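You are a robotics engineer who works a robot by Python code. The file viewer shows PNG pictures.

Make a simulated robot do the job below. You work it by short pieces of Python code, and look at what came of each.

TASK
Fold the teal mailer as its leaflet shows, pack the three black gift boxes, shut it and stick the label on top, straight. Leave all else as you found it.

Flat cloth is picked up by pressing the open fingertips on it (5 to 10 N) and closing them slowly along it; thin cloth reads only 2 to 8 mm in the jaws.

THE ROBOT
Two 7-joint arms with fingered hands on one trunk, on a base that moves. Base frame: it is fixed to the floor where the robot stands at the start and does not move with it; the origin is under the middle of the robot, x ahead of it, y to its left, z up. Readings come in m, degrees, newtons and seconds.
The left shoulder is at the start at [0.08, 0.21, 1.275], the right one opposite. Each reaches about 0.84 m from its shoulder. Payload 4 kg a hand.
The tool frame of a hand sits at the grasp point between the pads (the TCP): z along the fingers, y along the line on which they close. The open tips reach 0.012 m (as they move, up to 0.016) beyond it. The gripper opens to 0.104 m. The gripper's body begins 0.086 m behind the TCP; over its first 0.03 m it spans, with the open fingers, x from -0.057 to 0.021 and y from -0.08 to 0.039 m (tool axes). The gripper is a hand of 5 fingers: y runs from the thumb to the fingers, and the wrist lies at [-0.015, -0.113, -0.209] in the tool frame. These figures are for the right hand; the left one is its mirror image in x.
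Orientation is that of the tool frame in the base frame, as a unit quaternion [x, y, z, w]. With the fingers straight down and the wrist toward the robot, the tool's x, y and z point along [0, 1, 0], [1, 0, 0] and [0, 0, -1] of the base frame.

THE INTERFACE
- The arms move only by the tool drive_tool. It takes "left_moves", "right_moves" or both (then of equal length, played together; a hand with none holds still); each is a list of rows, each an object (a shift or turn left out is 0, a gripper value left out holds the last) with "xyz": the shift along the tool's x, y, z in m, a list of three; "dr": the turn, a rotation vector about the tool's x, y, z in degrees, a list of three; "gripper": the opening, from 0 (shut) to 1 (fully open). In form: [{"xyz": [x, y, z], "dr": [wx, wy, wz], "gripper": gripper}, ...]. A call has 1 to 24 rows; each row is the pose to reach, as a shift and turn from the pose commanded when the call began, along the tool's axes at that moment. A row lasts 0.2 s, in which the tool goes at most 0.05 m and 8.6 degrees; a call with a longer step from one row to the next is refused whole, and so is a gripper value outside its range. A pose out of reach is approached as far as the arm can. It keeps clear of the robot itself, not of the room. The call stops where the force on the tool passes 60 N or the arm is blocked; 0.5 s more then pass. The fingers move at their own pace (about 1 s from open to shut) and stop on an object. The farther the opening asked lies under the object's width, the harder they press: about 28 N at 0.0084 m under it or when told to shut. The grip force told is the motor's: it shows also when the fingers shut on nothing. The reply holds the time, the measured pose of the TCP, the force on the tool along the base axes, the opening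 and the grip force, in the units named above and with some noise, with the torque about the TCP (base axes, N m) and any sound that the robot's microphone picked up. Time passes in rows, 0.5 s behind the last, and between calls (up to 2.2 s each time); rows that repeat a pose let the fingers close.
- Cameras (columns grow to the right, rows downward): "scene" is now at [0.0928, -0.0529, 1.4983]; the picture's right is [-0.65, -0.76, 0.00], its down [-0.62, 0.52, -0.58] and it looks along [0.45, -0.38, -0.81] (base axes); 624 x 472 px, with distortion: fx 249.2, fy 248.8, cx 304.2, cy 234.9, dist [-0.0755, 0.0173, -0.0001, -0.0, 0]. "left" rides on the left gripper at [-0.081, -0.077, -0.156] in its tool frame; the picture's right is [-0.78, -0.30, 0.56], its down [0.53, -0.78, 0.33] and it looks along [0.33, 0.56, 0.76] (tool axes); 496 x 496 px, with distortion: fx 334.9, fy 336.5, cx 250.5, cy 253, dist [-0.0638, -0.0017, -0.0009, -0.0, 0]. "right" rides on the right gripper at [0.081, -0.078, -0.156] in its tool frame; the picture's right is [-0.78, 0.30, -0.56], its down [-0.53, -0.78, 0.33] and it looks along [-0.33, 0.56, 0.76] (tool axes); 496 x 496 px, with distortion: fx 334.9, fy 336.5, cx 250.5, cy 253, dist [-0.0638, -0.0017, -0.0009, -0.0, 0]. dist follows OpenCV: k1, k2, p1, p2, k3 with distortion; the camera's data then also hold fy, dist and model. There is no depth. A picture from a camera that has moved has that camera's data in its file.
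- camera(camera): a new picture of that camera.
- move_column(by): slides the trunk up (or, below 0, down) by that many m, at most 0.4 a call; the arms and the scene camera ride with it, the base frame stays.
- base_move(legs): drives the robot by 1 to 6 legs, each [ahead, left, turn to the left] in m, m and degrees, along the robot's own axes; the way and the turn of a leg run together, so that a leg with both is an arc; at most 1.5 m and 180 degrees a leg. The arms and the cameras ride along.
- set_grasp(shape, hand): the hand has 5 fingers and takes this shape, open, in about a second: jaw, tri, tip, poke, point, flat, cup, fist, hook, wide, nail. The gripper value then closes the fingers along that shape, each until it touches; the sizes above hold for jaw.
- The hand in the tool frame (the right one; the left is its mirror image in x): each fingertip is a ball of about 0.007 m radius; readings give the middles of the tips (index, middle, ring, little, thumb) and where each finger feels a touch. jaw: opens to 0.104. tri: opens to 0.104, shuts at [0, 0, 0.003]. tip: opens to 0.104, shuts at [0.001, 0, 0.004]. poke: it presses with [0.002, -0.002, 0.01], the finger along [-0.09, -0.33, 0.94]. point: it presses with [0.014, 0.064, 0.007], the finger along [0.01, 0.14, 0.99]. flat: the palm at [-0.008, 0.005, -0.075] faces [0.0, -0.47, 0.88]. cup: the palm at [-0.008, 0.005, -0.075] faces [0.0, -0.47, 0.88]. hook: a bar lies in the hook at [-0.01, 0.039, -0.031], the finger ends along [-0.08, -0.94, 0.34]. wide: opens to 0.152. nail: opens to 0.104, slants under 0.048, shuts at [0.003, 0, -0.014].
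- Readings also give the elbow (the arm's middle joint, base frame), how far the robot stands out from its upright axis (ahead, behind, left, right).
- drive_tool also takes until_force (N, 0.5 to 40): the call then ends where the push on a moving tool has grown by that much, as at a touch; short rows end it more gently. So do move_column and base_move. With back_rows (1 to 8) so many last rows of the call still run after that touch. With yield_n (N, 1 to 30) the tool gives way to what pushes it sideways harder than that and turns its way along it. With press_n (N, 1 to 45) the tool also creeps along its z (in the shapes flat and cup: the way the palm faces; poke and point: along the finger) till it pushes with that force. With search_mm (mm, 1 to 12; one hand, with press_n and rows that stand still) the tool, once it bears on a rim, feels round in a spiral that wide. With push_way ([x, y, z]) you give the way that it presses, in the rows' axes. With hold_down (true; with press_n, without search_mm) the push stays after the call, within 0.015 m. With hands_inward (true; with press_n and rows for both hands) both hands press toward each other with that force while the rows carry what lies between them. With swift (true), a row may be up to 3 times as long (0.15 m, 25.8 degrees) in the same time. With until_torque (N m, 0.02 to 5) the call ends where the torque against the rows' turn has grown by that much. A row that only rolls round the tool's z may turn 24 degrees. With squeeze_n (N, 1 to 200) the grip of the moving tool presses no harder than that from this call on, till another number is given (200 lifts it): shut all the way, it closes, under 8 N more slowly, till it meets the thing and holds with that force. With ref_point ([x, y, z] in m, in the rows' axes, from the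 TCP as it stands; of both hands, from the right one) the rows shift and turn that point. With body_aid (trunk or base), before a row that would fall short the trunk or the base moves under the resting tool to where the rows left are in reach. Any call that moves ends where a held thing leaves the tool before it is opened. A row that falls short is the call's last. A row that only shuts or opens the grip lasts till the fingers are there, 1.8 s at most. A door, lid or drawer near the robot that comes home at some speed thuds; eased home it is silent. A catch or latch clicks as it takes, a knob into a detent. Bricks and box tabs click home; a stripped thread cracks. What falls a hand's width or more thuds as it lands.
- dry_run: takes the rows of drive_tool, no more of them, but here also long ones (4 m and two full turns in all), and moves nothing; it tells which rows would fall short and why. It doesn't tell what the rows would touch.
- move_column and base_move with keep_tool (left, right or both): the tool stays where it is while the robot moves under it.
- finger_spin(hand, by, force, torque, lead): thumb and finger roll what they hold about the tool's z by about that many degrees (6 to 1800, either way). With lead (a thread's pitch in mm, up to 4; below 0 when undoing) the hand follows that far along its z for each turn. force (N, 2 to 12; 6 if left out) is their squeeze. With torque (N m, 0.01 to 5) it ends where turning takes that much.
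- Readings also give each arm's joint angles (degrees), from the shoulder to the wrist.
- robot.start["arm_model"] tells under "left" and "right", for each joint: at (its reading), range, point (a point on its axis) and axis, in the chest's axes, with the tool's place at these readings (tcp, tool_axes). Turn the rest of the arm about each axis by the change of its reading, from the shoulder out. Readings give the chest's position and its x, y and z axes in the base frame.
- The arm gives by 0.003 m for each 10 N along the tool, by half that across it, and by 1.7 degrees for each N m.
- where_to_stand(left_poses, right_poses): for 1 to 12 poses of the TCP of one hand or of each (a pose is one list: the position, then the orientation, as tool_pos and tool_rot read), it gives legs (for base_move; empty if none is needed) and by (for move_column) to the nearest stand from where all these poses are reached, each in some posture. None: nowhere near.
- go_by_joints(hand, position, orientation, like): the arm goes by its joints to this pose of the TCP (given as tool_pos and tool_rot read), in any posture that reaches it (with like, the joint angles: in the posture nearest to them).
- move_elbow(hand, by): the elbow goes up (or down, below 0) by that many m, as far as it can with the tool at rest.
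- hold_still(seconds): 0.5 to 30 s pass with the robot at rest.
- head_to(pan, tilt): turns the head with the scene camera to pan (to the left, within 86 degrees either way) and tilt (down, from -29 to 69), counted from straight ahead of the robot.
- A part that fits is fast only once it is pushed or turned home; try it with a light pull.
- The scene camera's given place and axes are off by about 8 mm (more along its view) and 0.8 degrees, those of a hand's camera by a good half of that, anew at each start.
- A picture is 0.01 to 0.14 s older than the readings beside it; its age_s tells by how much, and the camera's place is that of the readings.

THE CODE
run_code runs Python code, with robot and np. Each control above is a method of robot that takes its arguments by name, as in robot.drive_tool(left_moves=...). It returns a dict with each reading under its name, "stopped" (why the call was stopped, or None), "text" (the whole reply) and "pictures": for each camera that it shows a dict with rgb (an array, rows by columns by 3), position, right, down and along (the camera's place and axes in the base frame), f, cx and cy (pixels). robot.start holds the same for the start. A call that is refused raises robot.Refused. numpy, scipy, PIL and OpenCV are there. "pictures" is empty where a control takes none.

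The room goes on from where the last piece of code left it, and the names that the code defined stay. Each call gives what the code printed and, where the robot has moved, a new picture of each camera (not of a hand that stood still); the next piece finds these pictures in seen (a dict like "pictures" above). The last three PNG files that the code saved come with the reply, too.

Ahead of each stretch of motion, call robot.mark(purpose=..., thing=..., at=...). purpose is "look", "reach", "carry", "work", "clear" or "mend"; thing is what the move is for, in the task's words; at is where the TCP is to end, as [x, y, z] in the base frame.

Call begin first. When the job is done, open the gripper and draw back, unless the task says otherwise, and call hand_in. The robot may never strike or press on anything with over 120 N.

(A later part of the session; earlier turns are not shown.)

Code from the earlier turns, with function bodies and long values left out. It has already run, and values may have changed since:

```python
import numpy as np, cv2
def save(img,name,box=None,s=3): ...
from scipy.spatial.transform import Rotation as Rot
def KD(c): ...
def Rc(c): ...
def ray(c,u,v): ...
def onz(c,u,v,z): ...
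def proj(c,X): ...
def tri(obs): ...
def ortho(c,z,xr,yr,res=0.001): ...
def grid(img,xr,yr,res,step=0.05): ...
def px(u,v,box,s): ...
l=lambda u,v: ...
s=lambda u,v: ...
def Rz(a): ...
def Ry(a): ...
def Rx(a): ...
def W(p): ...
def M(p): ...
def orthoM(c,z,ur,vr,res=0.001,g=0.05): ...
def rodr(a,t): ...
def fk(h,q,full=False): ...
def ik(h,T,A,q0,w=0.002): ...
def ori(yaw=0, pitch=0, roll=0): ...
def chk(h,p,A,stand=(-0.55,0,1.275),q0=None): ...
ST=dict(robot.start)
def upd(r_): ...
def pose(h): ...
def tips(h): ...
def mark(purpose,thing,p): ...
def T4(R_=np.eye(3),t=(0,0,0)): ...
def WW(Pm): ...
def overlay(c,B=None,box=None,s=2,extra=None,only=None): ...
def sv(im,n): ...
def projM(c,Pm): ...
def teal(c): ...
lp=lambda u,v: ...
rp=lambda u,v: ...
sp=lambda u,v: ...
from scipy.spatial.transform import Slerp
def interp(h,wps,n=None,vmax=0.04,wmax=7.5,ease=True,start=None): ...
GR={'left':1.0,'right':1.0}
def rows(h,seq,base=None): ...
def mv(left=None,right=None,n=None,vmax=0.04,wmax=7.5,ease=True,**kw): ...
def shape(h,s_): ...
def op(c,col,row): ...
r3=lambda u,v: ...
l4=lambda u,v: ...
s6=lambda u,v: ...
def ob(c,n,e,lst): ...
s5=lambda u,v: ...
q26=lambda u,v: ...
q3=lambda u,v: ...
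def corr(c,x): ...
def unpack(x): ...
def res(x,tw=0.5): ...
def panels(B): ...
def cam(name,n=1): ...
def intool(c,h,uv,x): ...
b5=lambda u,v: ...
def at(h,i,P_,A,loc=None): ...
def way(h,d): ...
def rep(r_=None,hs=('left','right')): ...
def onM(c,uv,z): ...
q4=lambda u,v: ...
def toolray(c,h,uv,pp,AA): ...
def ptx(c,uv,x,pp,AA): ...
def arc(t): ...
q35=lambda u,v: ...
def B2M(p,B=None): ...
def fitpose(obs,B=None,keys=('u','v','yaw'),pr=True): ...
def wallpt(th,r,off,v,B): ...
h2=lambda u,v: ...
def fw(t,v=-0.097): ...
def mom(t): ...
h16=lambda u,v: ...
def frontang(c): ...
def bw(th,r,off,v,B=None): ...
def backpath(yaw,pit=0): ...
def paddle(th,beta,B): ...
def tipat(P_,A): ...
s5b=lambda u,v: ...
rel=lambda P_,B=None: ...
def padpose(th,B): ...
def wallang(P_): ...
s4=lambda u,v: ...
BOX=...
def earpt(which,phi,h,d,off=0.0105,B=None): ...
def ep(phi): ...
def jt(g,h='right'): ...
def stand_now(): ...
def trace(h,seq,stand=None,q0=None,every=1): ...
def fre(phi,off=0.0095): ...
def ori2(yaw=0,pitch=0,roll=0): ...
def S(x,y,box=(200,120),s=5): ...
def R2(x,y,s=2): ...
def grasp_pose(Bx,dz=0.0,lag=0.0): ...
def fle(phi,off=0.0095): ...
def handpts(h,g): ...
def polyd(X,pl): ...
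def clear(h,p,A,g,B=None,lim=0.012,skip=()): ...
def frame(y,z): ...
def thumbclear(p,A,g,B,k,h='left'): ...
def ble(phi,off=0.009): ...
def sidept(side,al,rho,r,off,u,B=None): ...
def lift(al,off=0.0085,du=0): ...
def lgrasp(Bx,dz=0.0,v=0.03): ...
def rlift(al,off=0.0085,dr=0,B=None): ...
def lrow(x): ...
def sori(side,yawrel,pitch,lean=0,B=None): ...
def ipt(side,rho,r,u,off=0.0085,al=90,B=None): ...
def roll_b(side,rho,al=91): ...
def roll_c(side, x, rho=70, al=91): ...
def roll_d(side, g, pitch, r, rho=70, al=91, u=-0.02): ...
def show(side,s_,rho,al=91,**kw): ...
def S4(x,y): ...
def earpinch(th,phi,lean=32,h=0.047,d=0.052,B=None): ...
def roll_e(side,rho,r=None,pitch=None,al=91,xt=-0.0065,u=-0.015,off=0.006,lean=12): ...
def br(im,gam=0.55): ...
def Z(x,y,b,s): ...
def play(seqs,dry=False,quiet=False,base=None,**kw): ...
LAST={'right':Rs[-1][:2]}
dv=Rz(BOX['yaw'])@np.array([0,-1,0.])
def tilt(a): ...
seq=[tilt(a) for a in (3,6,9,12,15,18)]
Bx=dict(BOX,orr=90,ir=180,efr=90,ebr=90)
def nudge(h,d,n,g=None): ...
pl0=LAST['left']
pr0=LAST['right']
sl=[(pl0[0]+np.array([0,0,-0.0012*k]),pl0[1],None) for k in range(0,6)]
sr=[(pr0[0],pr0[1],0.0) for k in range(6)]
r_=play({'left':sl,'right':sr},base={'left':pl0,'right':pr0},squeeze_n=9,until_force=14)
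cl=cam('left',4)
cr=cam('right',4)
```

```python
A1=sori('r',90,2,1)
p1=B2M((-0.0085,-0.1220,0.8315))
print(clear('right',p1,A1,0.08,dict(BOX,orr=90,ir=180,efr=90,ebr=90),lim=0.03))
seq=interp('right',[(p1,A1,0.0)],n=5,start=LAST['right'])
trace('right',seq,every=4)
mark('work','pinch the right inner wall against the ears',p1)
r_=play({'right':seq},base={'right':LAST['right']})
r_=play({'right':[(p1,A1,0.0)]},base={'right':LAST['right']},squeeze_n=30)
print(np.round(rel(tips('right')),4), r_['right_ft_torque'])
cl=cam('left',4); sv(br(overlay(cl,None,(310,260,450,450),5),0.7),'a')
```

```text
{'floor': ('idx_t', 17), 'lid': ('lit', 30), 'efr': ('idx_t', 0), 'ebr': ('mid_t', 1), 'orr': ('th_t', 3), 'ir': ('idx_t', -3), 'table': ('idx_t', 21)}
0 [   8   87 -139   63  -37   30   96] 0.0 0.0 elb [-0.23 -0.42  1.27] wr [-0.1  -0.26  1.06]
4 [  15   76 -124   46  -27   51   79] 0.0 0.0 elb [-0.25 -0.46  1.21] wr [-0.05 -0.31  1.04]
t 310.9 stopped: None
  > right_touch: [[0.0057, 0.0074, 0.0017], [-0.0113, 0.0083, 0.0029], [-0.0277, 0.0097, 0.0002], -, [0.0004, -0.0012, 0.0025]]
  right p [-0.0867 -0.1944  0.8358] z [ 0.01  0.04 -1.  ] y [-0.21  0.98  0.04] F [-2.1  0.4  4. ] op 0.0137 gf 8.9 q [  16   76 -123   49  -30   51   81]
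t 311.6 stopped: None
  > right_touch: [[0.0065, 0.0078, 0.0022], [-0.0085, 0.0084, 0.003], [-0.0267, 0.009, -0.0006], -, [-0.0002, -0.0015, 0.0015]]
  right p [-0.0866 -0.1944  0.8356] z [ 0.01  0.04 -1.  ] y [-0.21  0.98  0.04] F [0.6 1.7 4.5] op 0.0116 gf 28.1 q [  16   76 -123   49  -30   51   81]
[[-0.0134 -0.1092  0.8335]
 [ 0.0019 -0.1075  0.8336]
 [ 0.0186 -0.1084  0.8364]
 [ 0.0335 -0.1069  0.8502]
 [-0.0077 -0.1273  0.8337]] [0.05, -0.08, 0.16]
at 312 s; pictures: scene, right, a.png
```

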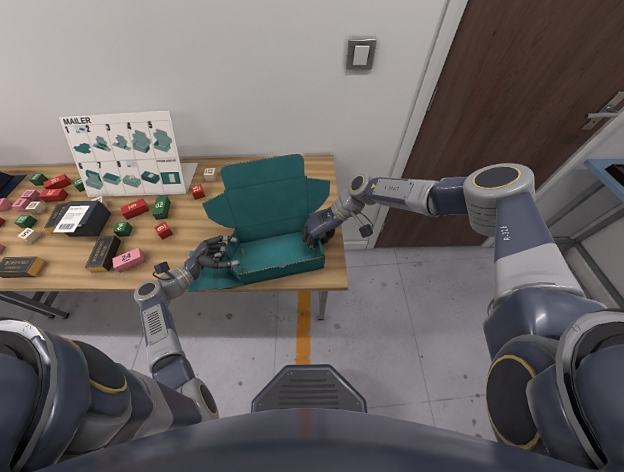

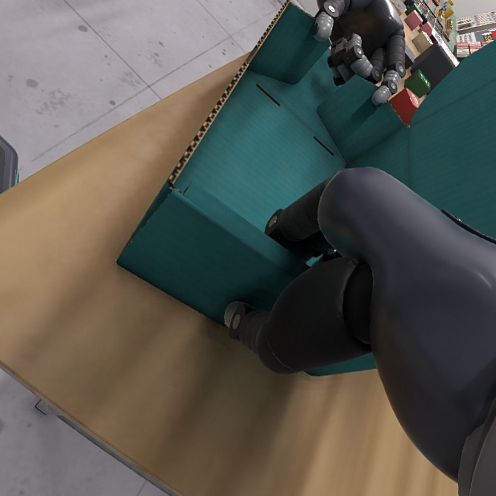

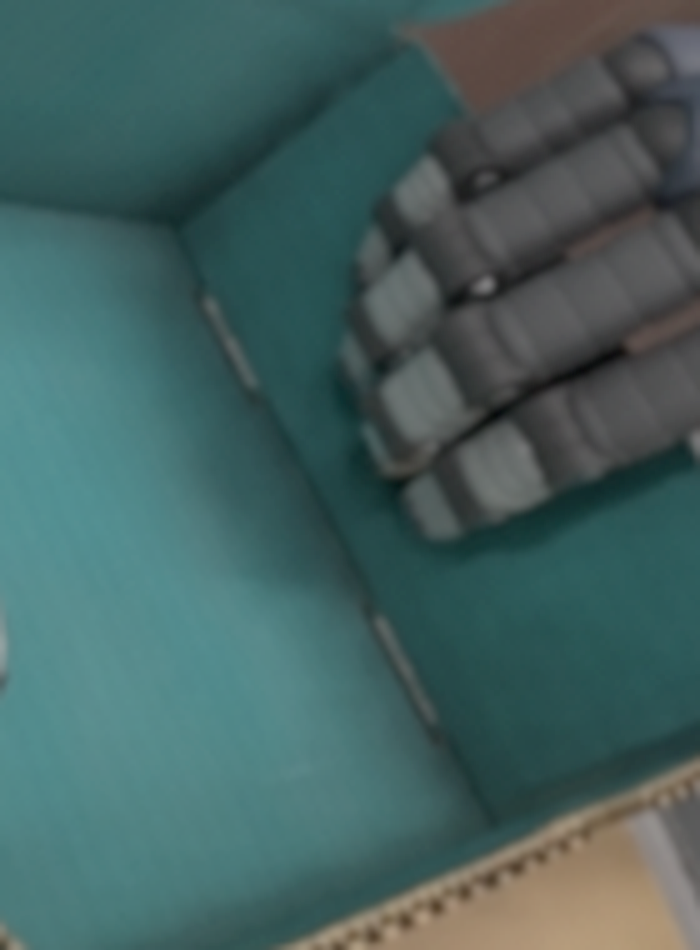

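```python
pl0=LAST['left']
seq=[(pl0[0]+dv*d+np.array([0,0,dz]),pl0[1],None) for d,dz in ((0.002,0.003),(0.008,0.004),(0.014,0.004),(0.020,0.004),(0.026,0.004))]
mark('work','push the left ears in',seq[-1][0])
r_=play({'left':seq},base={'left':pl0},until_force=12)
rep(None,('right',))
cs=cam('scene',3); sv(overlay(cs,None,(170,180,350,310),6),'a')
cr=cam('right',3); sv(br(overlay(cr,None,(220,0,440,200),4),0.7),'b')
```

```text
t 313.1 stopped: None
  > left_touch: [[0.0024, 0.0461, -0.0184], -, -, -, [0.0013, -0.0447, -0.0163]]
  left p [-0.1238  0.0285  0.8734] z [ 0.21 -0.94 -0.26] y [0.98 0.21 0.01] F [ 1.7  1.8 14.6] op 0.072 gf 0.8 q [ 51   2 -20  73  84 -69 -21]
  right p [-0.0866 -0.1943  0.8356] z [ 0.01  0.05 -1.  ] y [-0.21  0.98  0.04] F [-0.3  0.4  3.8] op 0.0111 gf 28.0 q [  17   76 -123   50  -30   51   81]
at 313 s; pictures: scene, left, a.png, b.png
```

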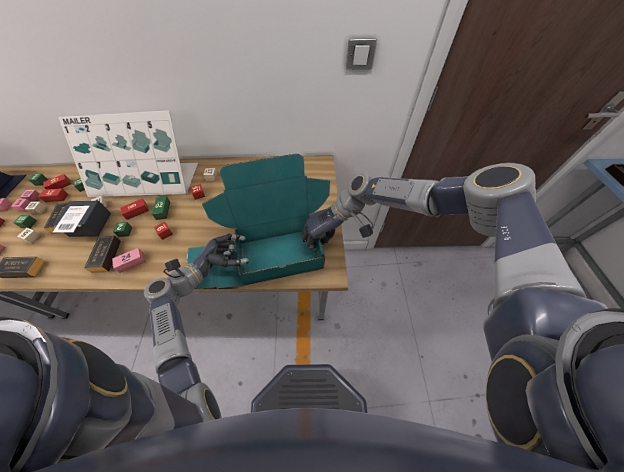

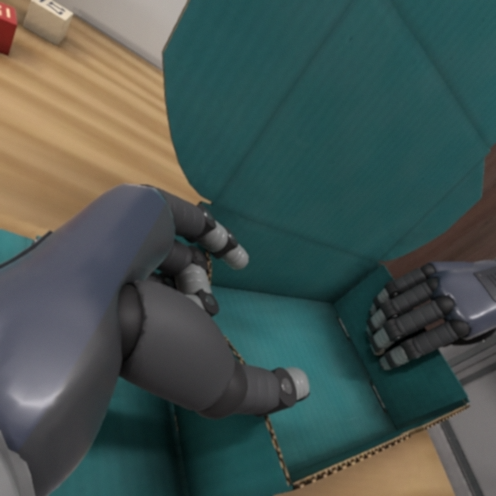

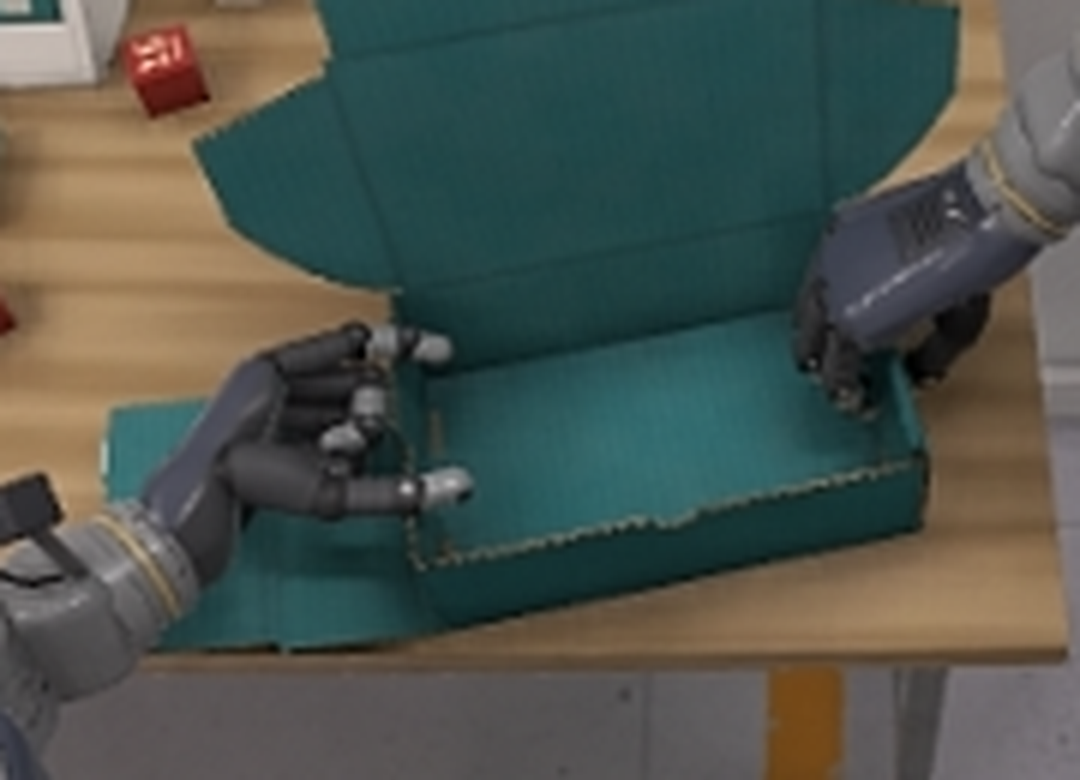

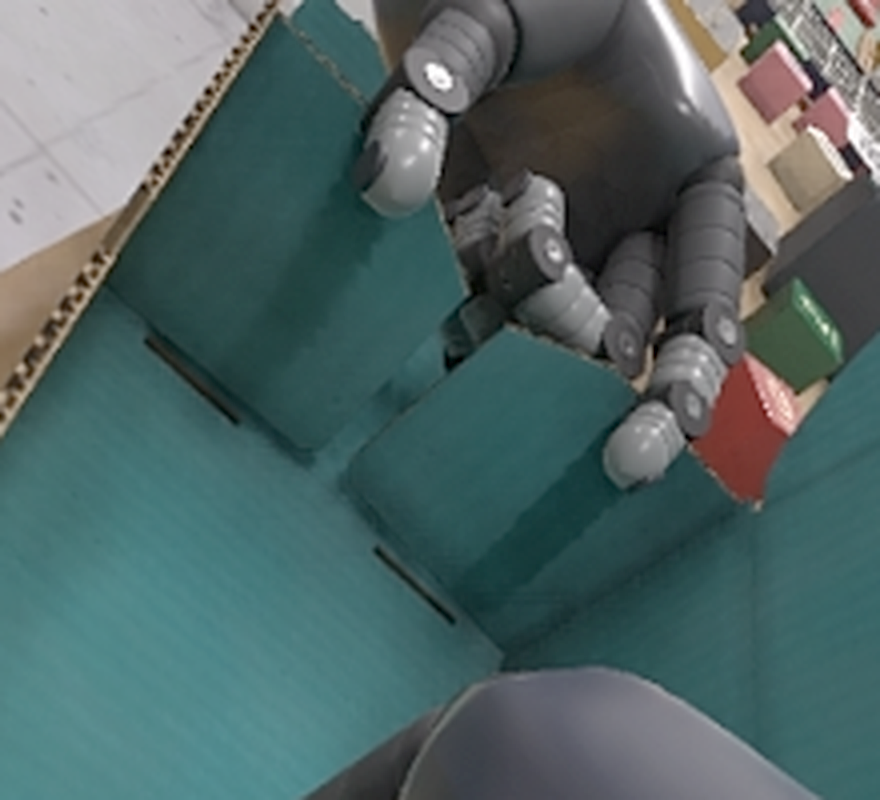

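```python
cs=cam('scene',6); cl=cam('left',4); cr=cam('right',4)
BOX.update(orr=90,ir=180,efr=90,ebr=90,efl=88,ebl=88,front=87.5)
sv(overlay(cs,dict(BOX,ol=15),(170,200,350,310),6,only=('floor','front','ol','il','efl','ebl','orr')),'a')
sv(br(overlay(cr,dict(BOX,ol=15),(100,0,440,300),3,only=('floor','front','back','ol','il','efl','ebl','orr','ir','slot0','slot2')),0.7),'b')
sv(br(overlay(cl,dict(BOX,ol=15),(0,180,496,496),2.2,only=('floor','front','back','ol','il','efl','ebl','orr','ir')),0.7),'c')
```

```text
at 313 s; pictures: a.png, b.png, c.png
```

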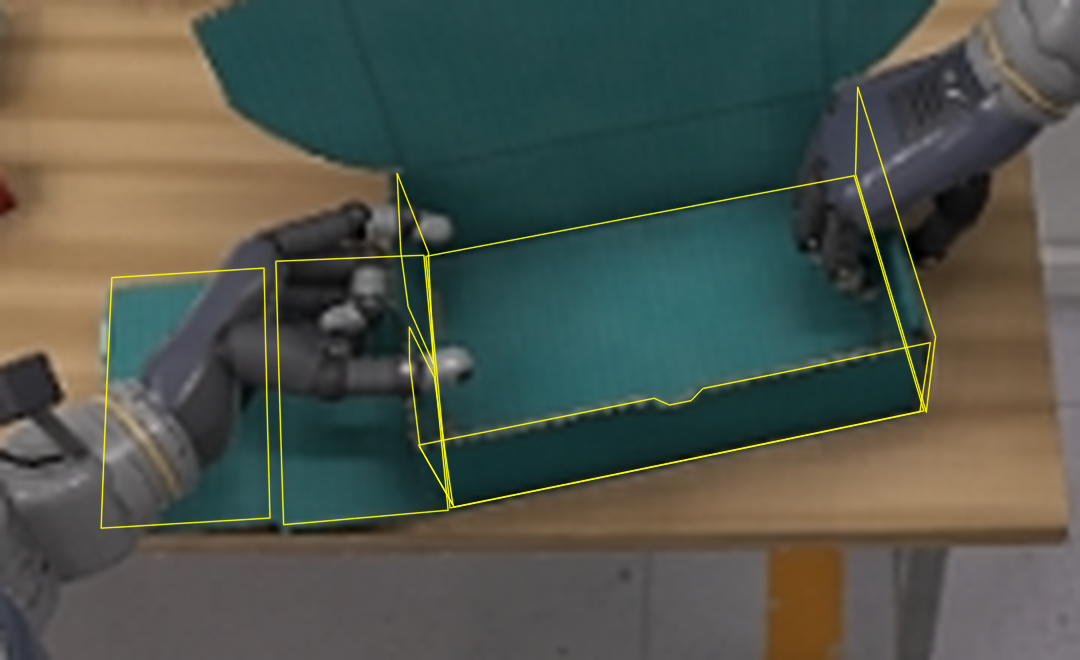

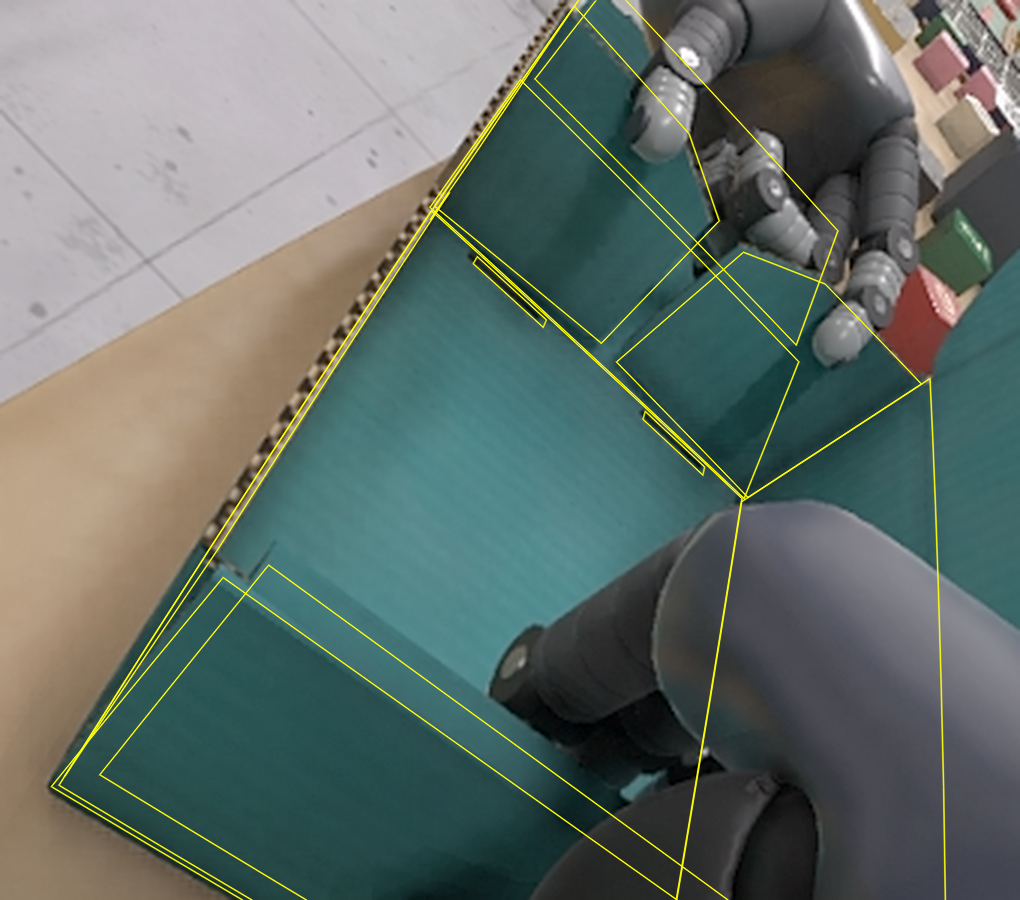

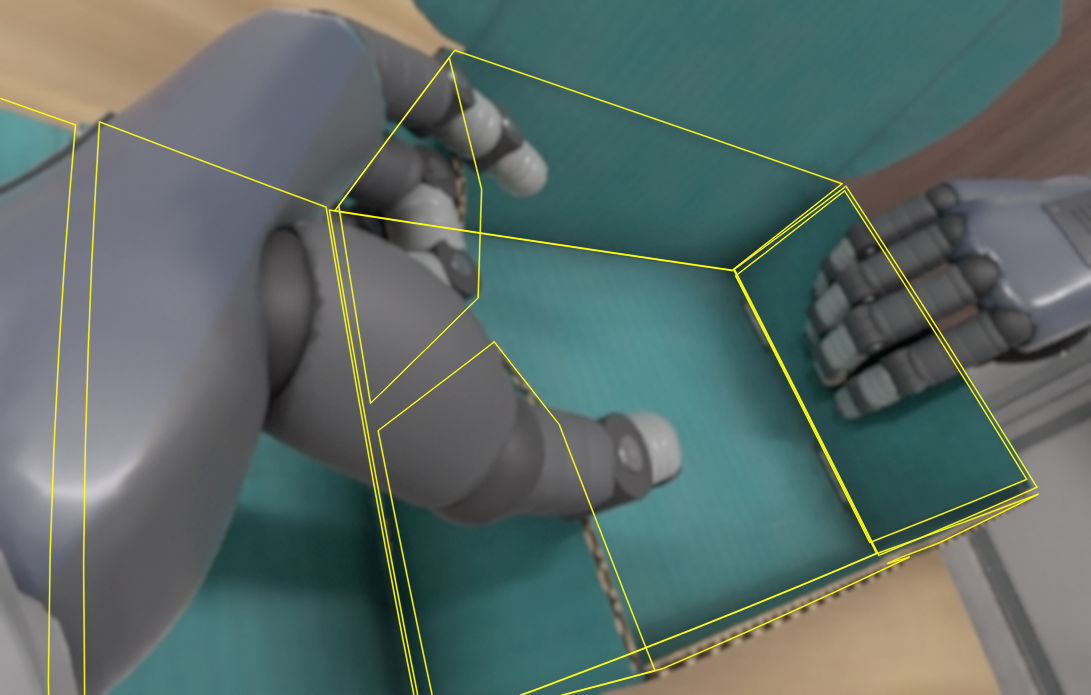

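```python
r_=upd(robot.hold_still(seconds=3)); rep(r_)
cs=cam('scene',4)
sv(overlay(cs,dict(BOX,ol=15),(170,200,350,310),6,only=('floor','front','ol','il','efl','ebl','orr')),'a')
```

```text
t 316.1 stopped: None
  > left_touch: [[0.0019, 0.0455, -0.0185], -, -, -, [0.0018, -0.0452, -0.0158]]
  > right_touch: [[0.0058, 0.008, 0.0018], [-0.01, 0.0082, 0.003], [-0.0264, 0.009, 0.0002], [-0.0406, 0.0086, -0.0136], [0.0004, -0.001, 0.0008]]
  left p [-0.1239  0.0284  0.8733] z [ 0.21 -0.94 -0.26] y [0.98 0.22 0.01] F [ 0.9  2.3 13.9] op 0.072 gf 0.2 q [ 51   2 -20  73  84 -69 -21]
  right p [-0.0865 -0.1943  0.8355] z [ 0.01  0.05 -1.  ] y [-0.21  0.98  0.04] F [0.4 0.  5.4] op 0.0112 gf 28.5 q [  17   76 -123   50  -30   50   81]
at 316 s; pictures: scene, a.png
```

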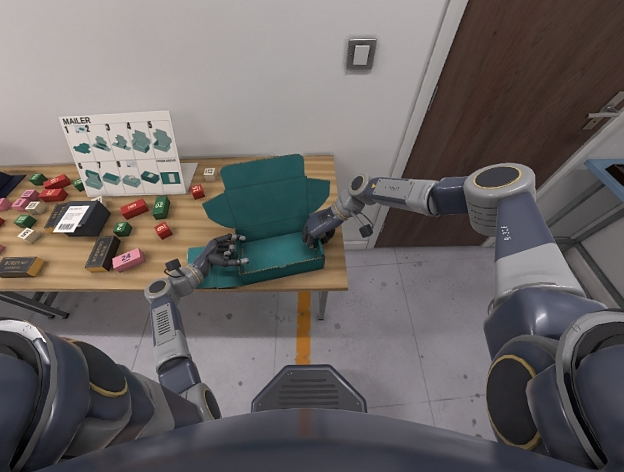

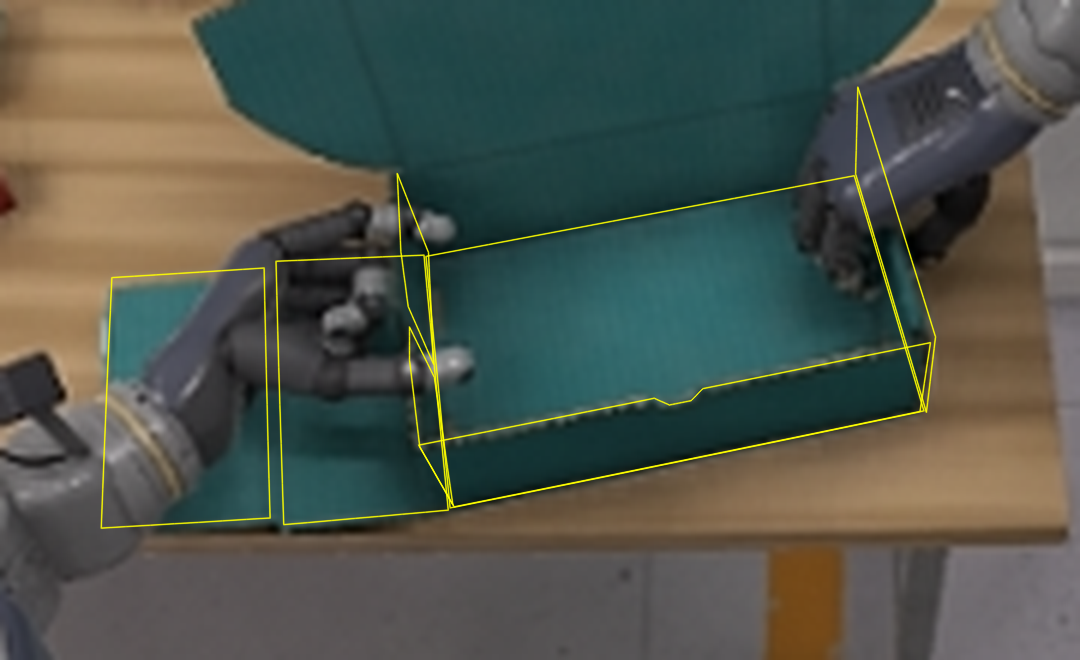

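```python
pl0=LAST['left']
seq=[(pl0[0]+dv*d+np.array([0,0,dz]),pl0[1],g) for d,dz,g in ((0.007,0,0.74),(0.014,-0.0005,0.78),(0.020,-0.001,0.86),(0.026,-0.001,0.95),(0.031,-0.001,0.99),(0.036,-0.001,0.99))]
print(GR)
mark('work','bend the left ears in',seq[-1][0])
r_=play({'left':seq},base={'left':pl0},until_force=12)
rep(None,('right',))
cs=cam('scene',3); sv(overlay(cs,None,(170,200,350,310),6),'a')
cr=cam('right',3); sv(br(overlay(cr,None,(200,0,440,220),4),0.7),'b')
```

```text
{'left': 0.7, 'right': 0.0}
t 318.1 stopped: None
  > left_touch: [[0.0018, 0.0454, -0.0278], [0.0108, 0.0384, -0.0224], [0.0244, -0.0079, -0.0348], -, [0.0046, -0.045, -0.0448]]
  left p [-0.1176 -0.0073  0.8694] z [ 0.21 -0.94 -0.26] y [0.98 0.22 0.01] F [-0.4  1.1  8.4] op 0.1034 gf 0.1 q [ 47   0 -23  74  85 -62 -21]
  right p [-0.0865 -0.1942  0.8355] z [ 0.01  0.04 -1.  ] y [-0.21  0.98  0.04] F [0.2 0.6 3.4] op 0.0112 gf 28.1 q [  17   76 -123   50  -30   50   81]
at 318 s; pictures: scene, left, a.png, b.png
```

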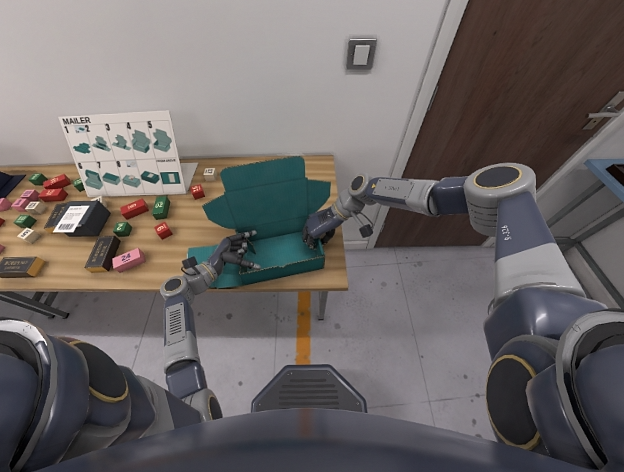

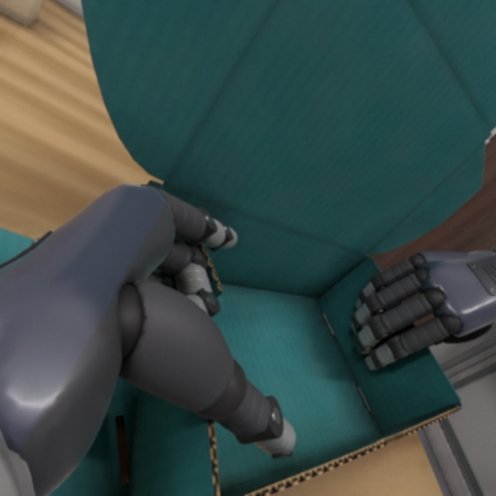

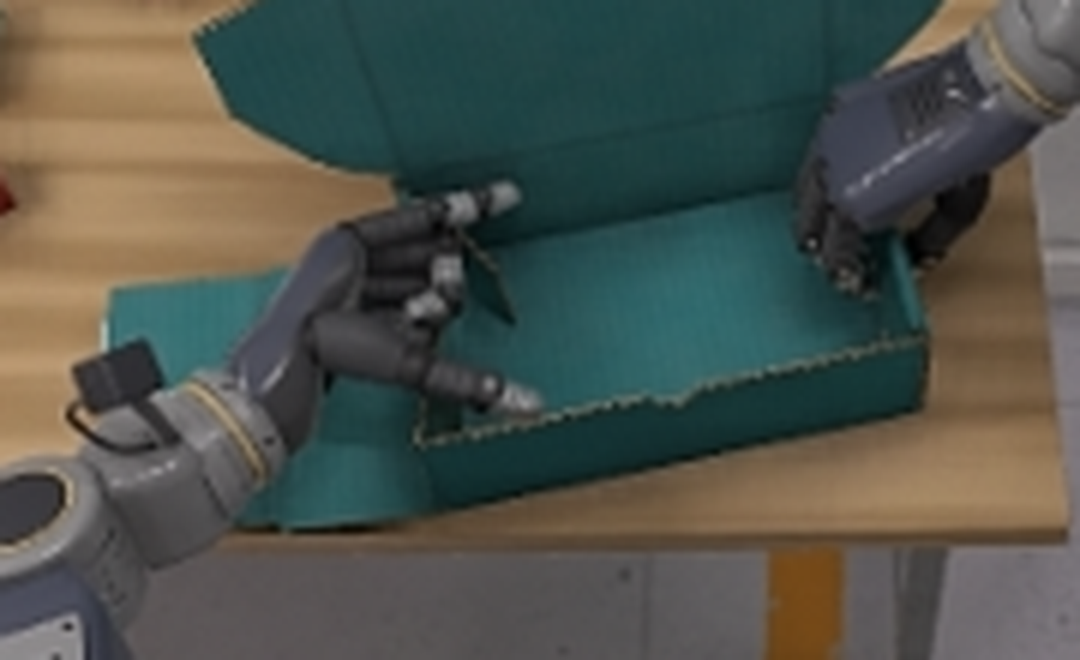

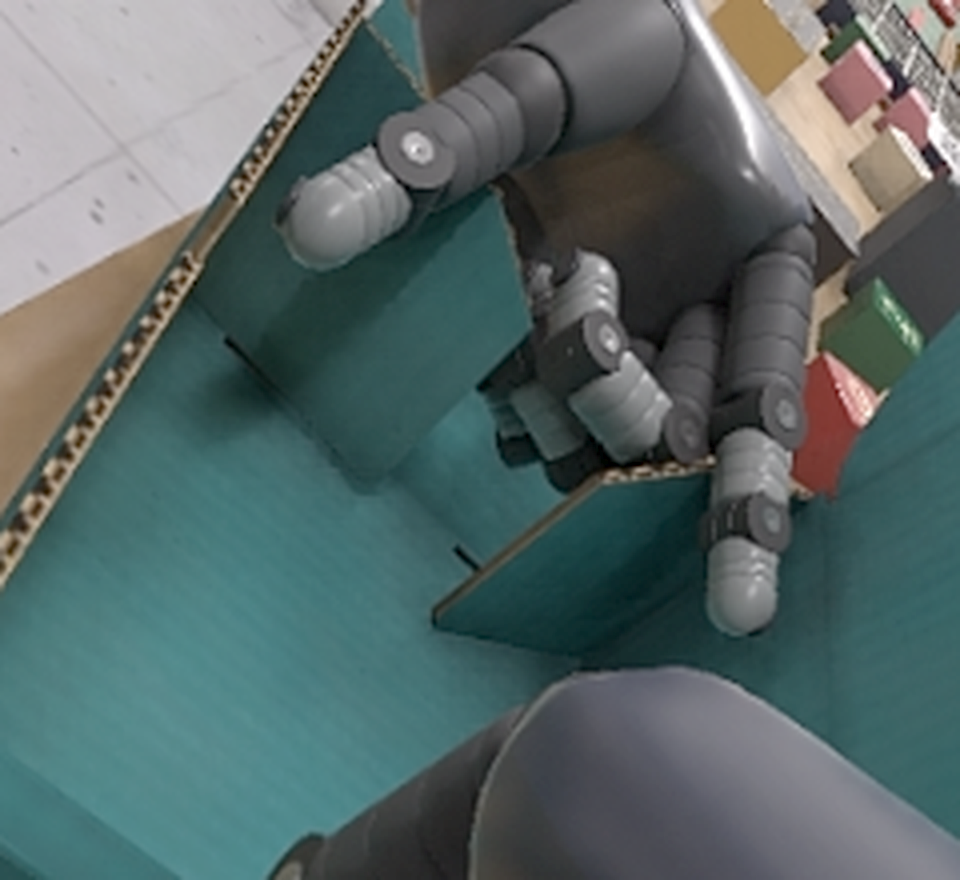

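```python
pl,Al=pose('left')
Ap=ori(BOX['yaw']-25,33,0)
tipP=np.array([-0.0026,0.0003,0.0034])
RP=B2M((-0.058,-0.1155,0.8835+0.007))
hov=RP+np.array([0,0,0.035])+Rz(BOX['yaw'])@np.array([-0.02,0.07,0])-Ap@tipP
Amid=Slerp([0,1],Rot.from_matrix([Al,Ap]))(0.12).as_matrix()
w=[(pl+np.array([0,0,0.05])+dv*0.01,Amid,0.9),(hov+np.array([0,0,0.01]),Ap,0.9)]
seq=interp('left',w)
trace('left',seq+[(RP-Ap@tipP,Ap,1)],every=3)
PR,RR,NR=handpts('right',0.08); pr,Ar=pose('right'); XR=pr+PR@Ar.T
def handgap(p,A,g,XR=XR,RR=RR):
    P_,R_,N_=handpts('left',g); X=p+P_@A.T
    D=np.linalg.norm(X[:,None]-XR[None],axis=2)-R_[:,None]-RR[None]
    i,j=np.unravel_index(D.argmin(),D.shape); return str(N_[i]),str(NR[j]),round(D.min(),3)
for s_ in seq[::2]+[seq[-1]]: print(np.round(rel(s_[0]),3),clear('left',s_[0],s_[1],0.9,lim=0.01),handgap(s_[0],s_[1],0.9))
print(handgap(RP-Ap@tipP,Ap,0.0),clear('left',RP-Ap@tipP,Ap,0.0))
play({'left':seq},dry=True);
```

```text
0 [ 47  -1 -23  81  80 -61 -17] 0.0 0.0 elb [-0.55  0.04  0.97] wr [-0.27  0.16  0.94]
3 [ 43  -6 -26  98  63 -54 -16] 0.0 0.0 elb [-0.57  0.03  0.97] wr [-0.28  0.12  1.01]
6 [ 39 -13 -31 108  44 -45 -18] 0.0 0.0 elb [-0.59  0.01  0.98] wr [-0.3   0.06  1.04]
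9 [ 38 -22 -42 114  18 -33 -18] 0.0 0.0 elb [-0.63 -0.01  1.  ] wr [-0.34 -0.01  1.05]
12 [ 42 -36 -53 114  -6 -22 -23] 0.0 0.0 elb [-0.67 -0.06  1.03] wr [-0.37 -0.07  1.05]
13 [ 61 -39 -67  95 -12 -11 -26] 0.0 0.0 elb [-0.64 -0.11  1.04] wr [-0.34 -0.14  1.01]
[0.002 0.065 0.893] {'back': ('ring', 3), 'lid': ('ring', 3), 'ebl': ('lit', -10), 'fl': ('ring', 4)} ('idx_t', 'lit', np.float64(0.133))
[-0.001  0.05   0.924] {'lid': ('ring', 8), 'fl': ('lit', 9)} ('idx_t', 'lit', np.float64(0.126))
[-0.009  0.034  0.93 ] {} ('idx_t', 'lit', np.float64(0.112))
[-0.021  0.016  0.934] {} ('idx_t', 'palm', np.float64(0.096))
[-0.038 -0.004  0.937] {} ('idx_t', 'palm', np.float64(0.078))
[-0.06  -0.025  0.938] {} ('idx_t', 'palm', np.float64(0.059))
[-0.079 -0.042  0.938] {} ('idx_t', 'palm', np.float64(0.049))
[-0.079 -0.042  0.938] {} ('idx_t', 'palm', np.float64(0.049))
('ring_t', 'idx', np.float64(0.003)) {'front': ('th_t', 5), 'efr': ('th_t', 4), 'orr': ('idx_t', 4), 'ir': ('th_t', 0)}
DRY 13 every row is in reach
at 318 s; pictures: scene
```

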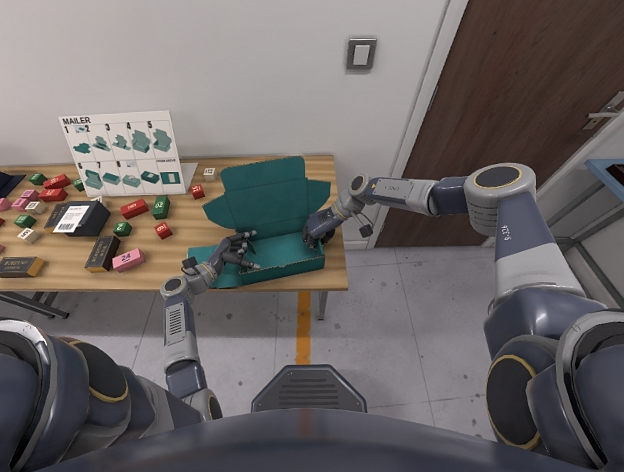

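```python
mark('reach','top of the right inner wall',seq[-1][0])
r_=play({'left':seq})
shape('left','poke')
rep(None)
print(np.round(rel(tips('left')),4))
cs=cam('scene',3); sv(overlay(cs,None,(170,190,350,310),6),'a')
```

```text
t 319.2 stopped: stopped in row 2 (left hand): the held thing left the tool; the commanded pose is now the measured one
  > left_touch: [-, -, [0.0327, 0.0283, -0.0286], [0.0354, -0.0039, -0.0414], -]
  > stopped in row 2 (left hand): the held thing left the tool; the commanded pose is now the measured one
  left p [-0.1167 -0.011   0.889 ] z [ 0.21 -0.93 -0.31] y [0.98 0.21 0.03] F [0.  0.9 1.4] op 0.0973 gf 0.1 q [ 46  -1 -22  81  80 -61 -17]
left poke None [[-0.0021, 0.0045, 0.0034], [0.0089, -0.0031, -0.0415], [0.0253, -0.0066, -0.0449], [0.0395, -0.007, -0.0583], [-0.0114, -0.0009, -0.0381]]
  left p [-0.1167 -0.0114  0.8886] z [ 0.22 -0.93 -0.31] y [0.98 0.22 0.03] F [ 0.1 -0.1  1.1] op 0.0 gf 0.0 q [ 46  -1 -23  81  80 -61 -18]
  right p [-0.0873 -0.1934  0.8361] z [ 0.01  0.05 -1.  ] y [-0.21  0.98  0.04] F [-1.3  0.8  2.5] op 0.0106 gf 28.2 q [  17   76 -123   50  -30   51   81]
[[ 0.0058  0.0604  0.8897]
 [-0.0021  0.1065  0.8927]
 [-0.0053  0.1147  0.8781]
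 [-0.0055  0.1318  0.8687]
 [-0.0004  0.097   0.9111]]
at 321 s; pictures: scene, left, a.png
```

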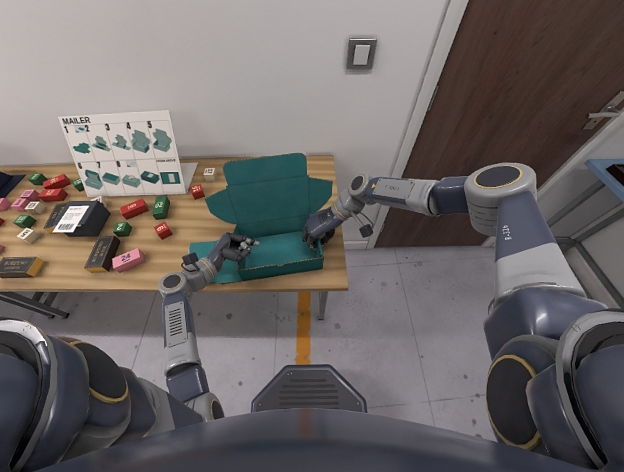

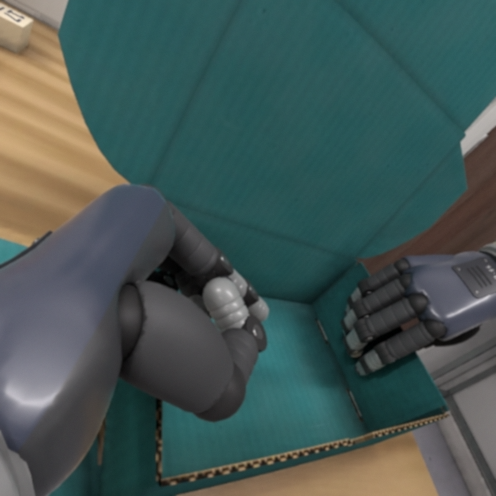

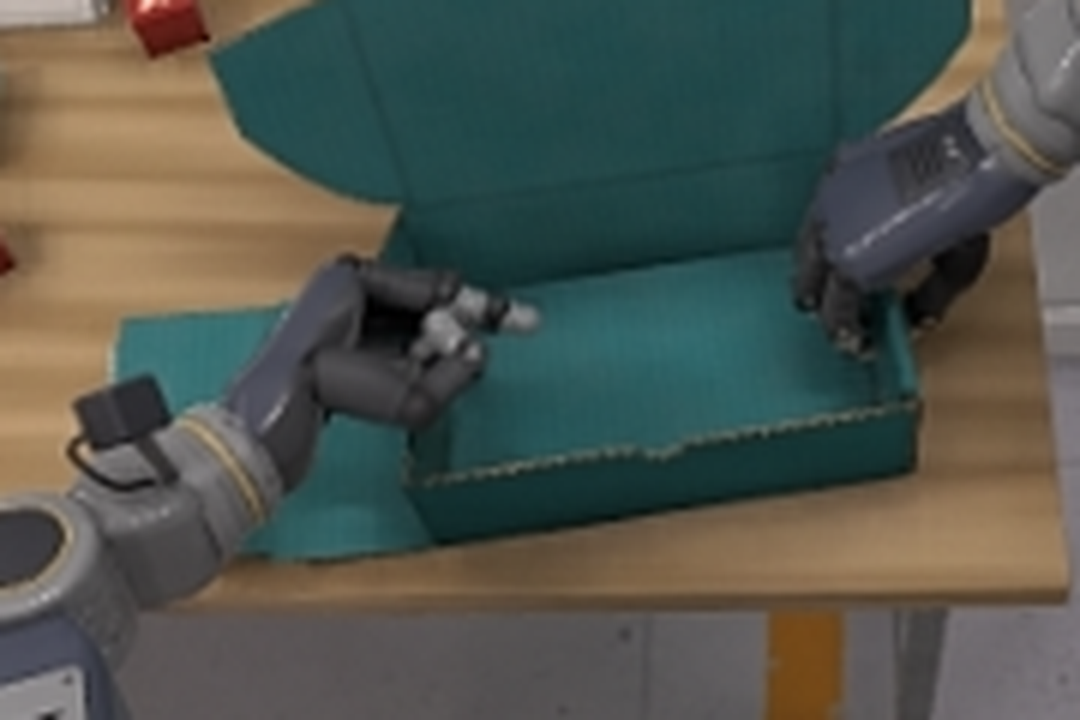

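```python
cs=cam('scene',6); cl=cam('left',4); cr=cam('right',6)
sv(overlay(cs,None,(170,190,350,310),6),'a')
sv(br(overlay(cr,None,(90,0,440,330),3),0.7),'b')
sv(br(overlay(cl,None,(60,180,496,496),2.4),0.7),'c')
print(np.round(rel(tips('right')),4),ST['right_touch'])
```

```text
[[-0.0146 -0.107   0.8332]
 [ 0.0032 -0.1082  0.8341]
 [ 0.0186 -0.1083  0.8377]
 [ 0.0327 -0.1077  0.8507]
 [-0.0103 -0.1261  0.8347]] [[0.0058, 0.008, 0.0021], [-0.0117, 0.0069, 0.0028], [-0.0266, 0.0058, -0.0004], None, [0.0004, -0.0012, 0.0023]]
at 321 s; pictures: a.png, b.png, c.png
```

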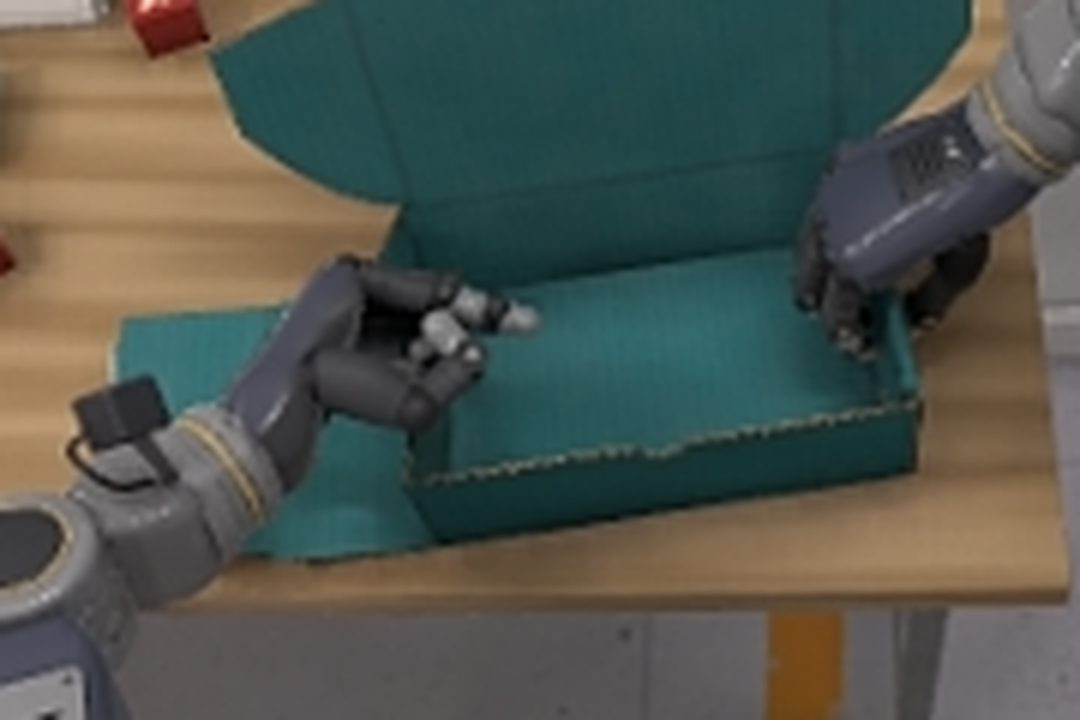

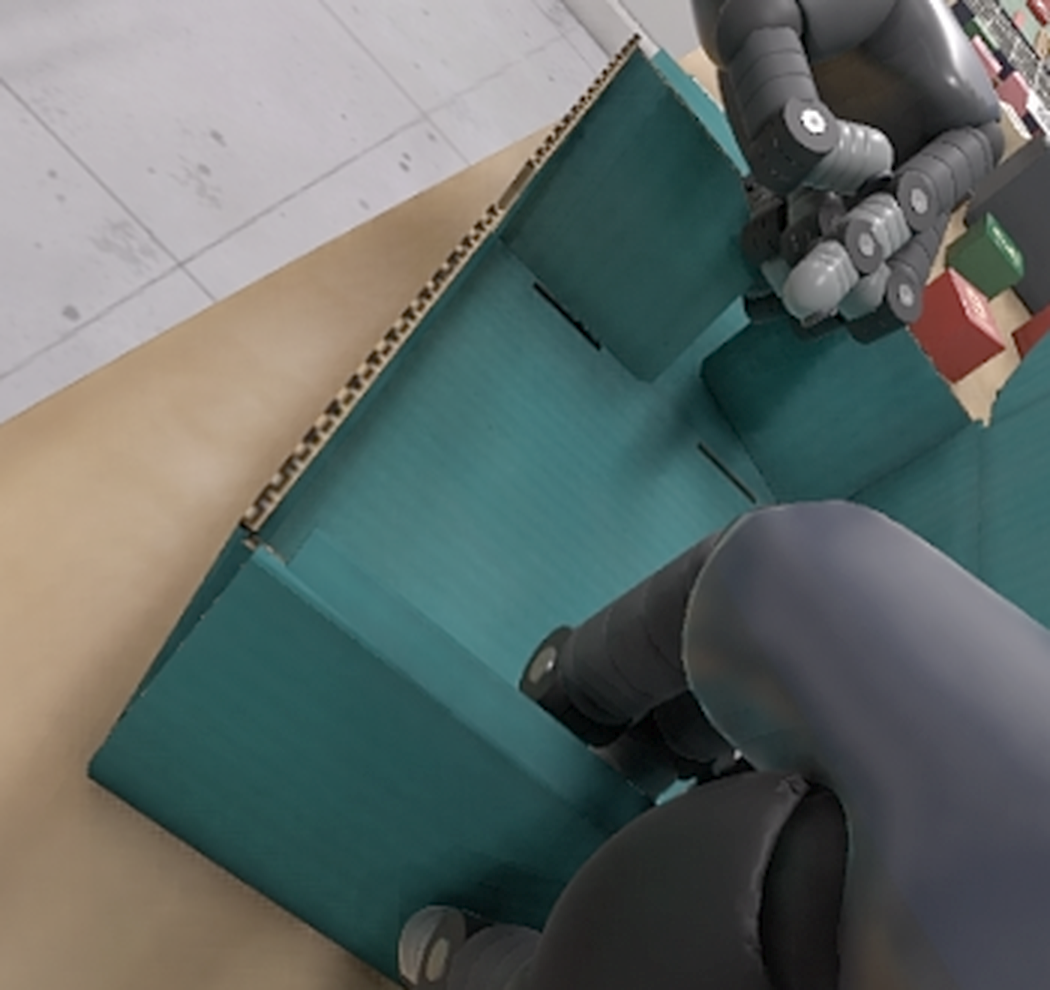

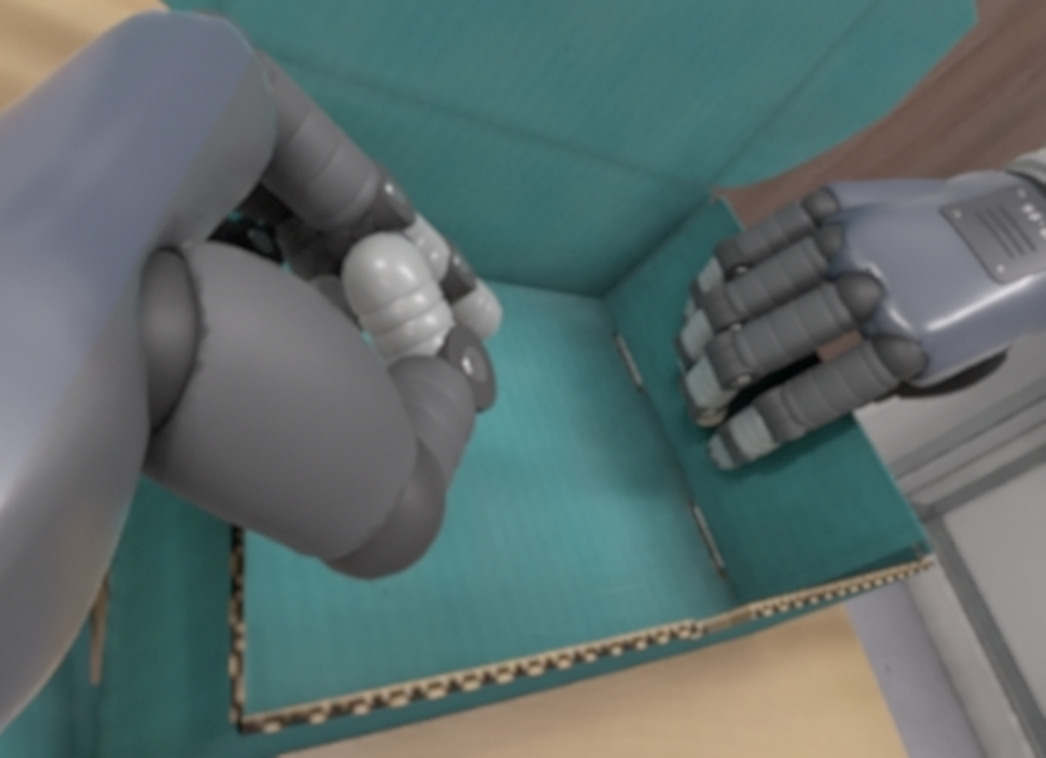

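```python
def PX(x,y,box,s): return np.array([(x+0.5)/s-0.5+box[0],(y+0.5)/s-0.5+box[1]])
bR=(90,0); bS=(170,190); bL=(60,180)
obs=[(cr,PX(567,317,bR,3),'slot2','c'),(cr,PX(727,473,bR,3),'slot0','c'),(cr,PX(95,768,bR,3),'orr',0),
     (cr,PX(248,528,bR,3),'front',7),(cr,PX(637,40,bR,3),'front',2),
     (cs,PX(915,468,bS,6),'front',0),(cs,PX(440,540,bS,6),'front',1),(cs,PX(920,403,bS,6),'front',7),(cs,PX(410,487,bS,6),'front',2),
     (cl,PX(238,725,bL,2.4),'front',2),(cl,PX(932,563,bL,2.4),'front',7)]
Bn=fitpose(obs,keys=('u','v','yaw','front'))
BOX.update(Bn)
print(np.round(rel(tips('right')),4))
pr,Ar=pose('right')
print([np.round(rel(pr+Ar@np.array(t)),4) for t in ST['right_touch'] if t is not None])
sv(br(overlay(cr,dict(BOX,ebl=70,efl=95,ol=10),(90,0,440,330),3,only=('floor','front','back','efl','ebl','orr','ir','slot0','slot2')),0.7),'a')
sv(overlay(cs,dict(BOX,ebl=70,efl=95,ol=10),(170,140,350,310),6),'b')
```

```text
{'u': np.float64(-0.0963), 'v': np.float64(-0.0715), 'yaw': np.float64(9.0098), 'front': np.float64(86.3422)} res [ 1.6  0.3  0.7 -0.2 -0.4  0.2  1.4 -1.7  2.2 -3.2 -1.1  0.6  0.1  0.3
 -0.3  0.4 -1.  -0.9  7.1  0.2  1.1 -0.8]
[[-0.0169 -0.1093  0.8332]
 [ 0.001  -0.1095  0.8341]
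 [ 0.0163 -0.1087  0.8377]
 [ 0.0304 -0.1073  0.8507]
 [-0.0115 -0.1281  0.8347]]
[array([-0.0164, -0.114 ,  0.8343]), array([ 0.0011, -0.1141,  0.8338]), array([ 0.016 , -0.1145,  0.8373]), array([-0.0105, -0.1229,  0.8337])]
at 321 s; pictures: a.png, b.png
```

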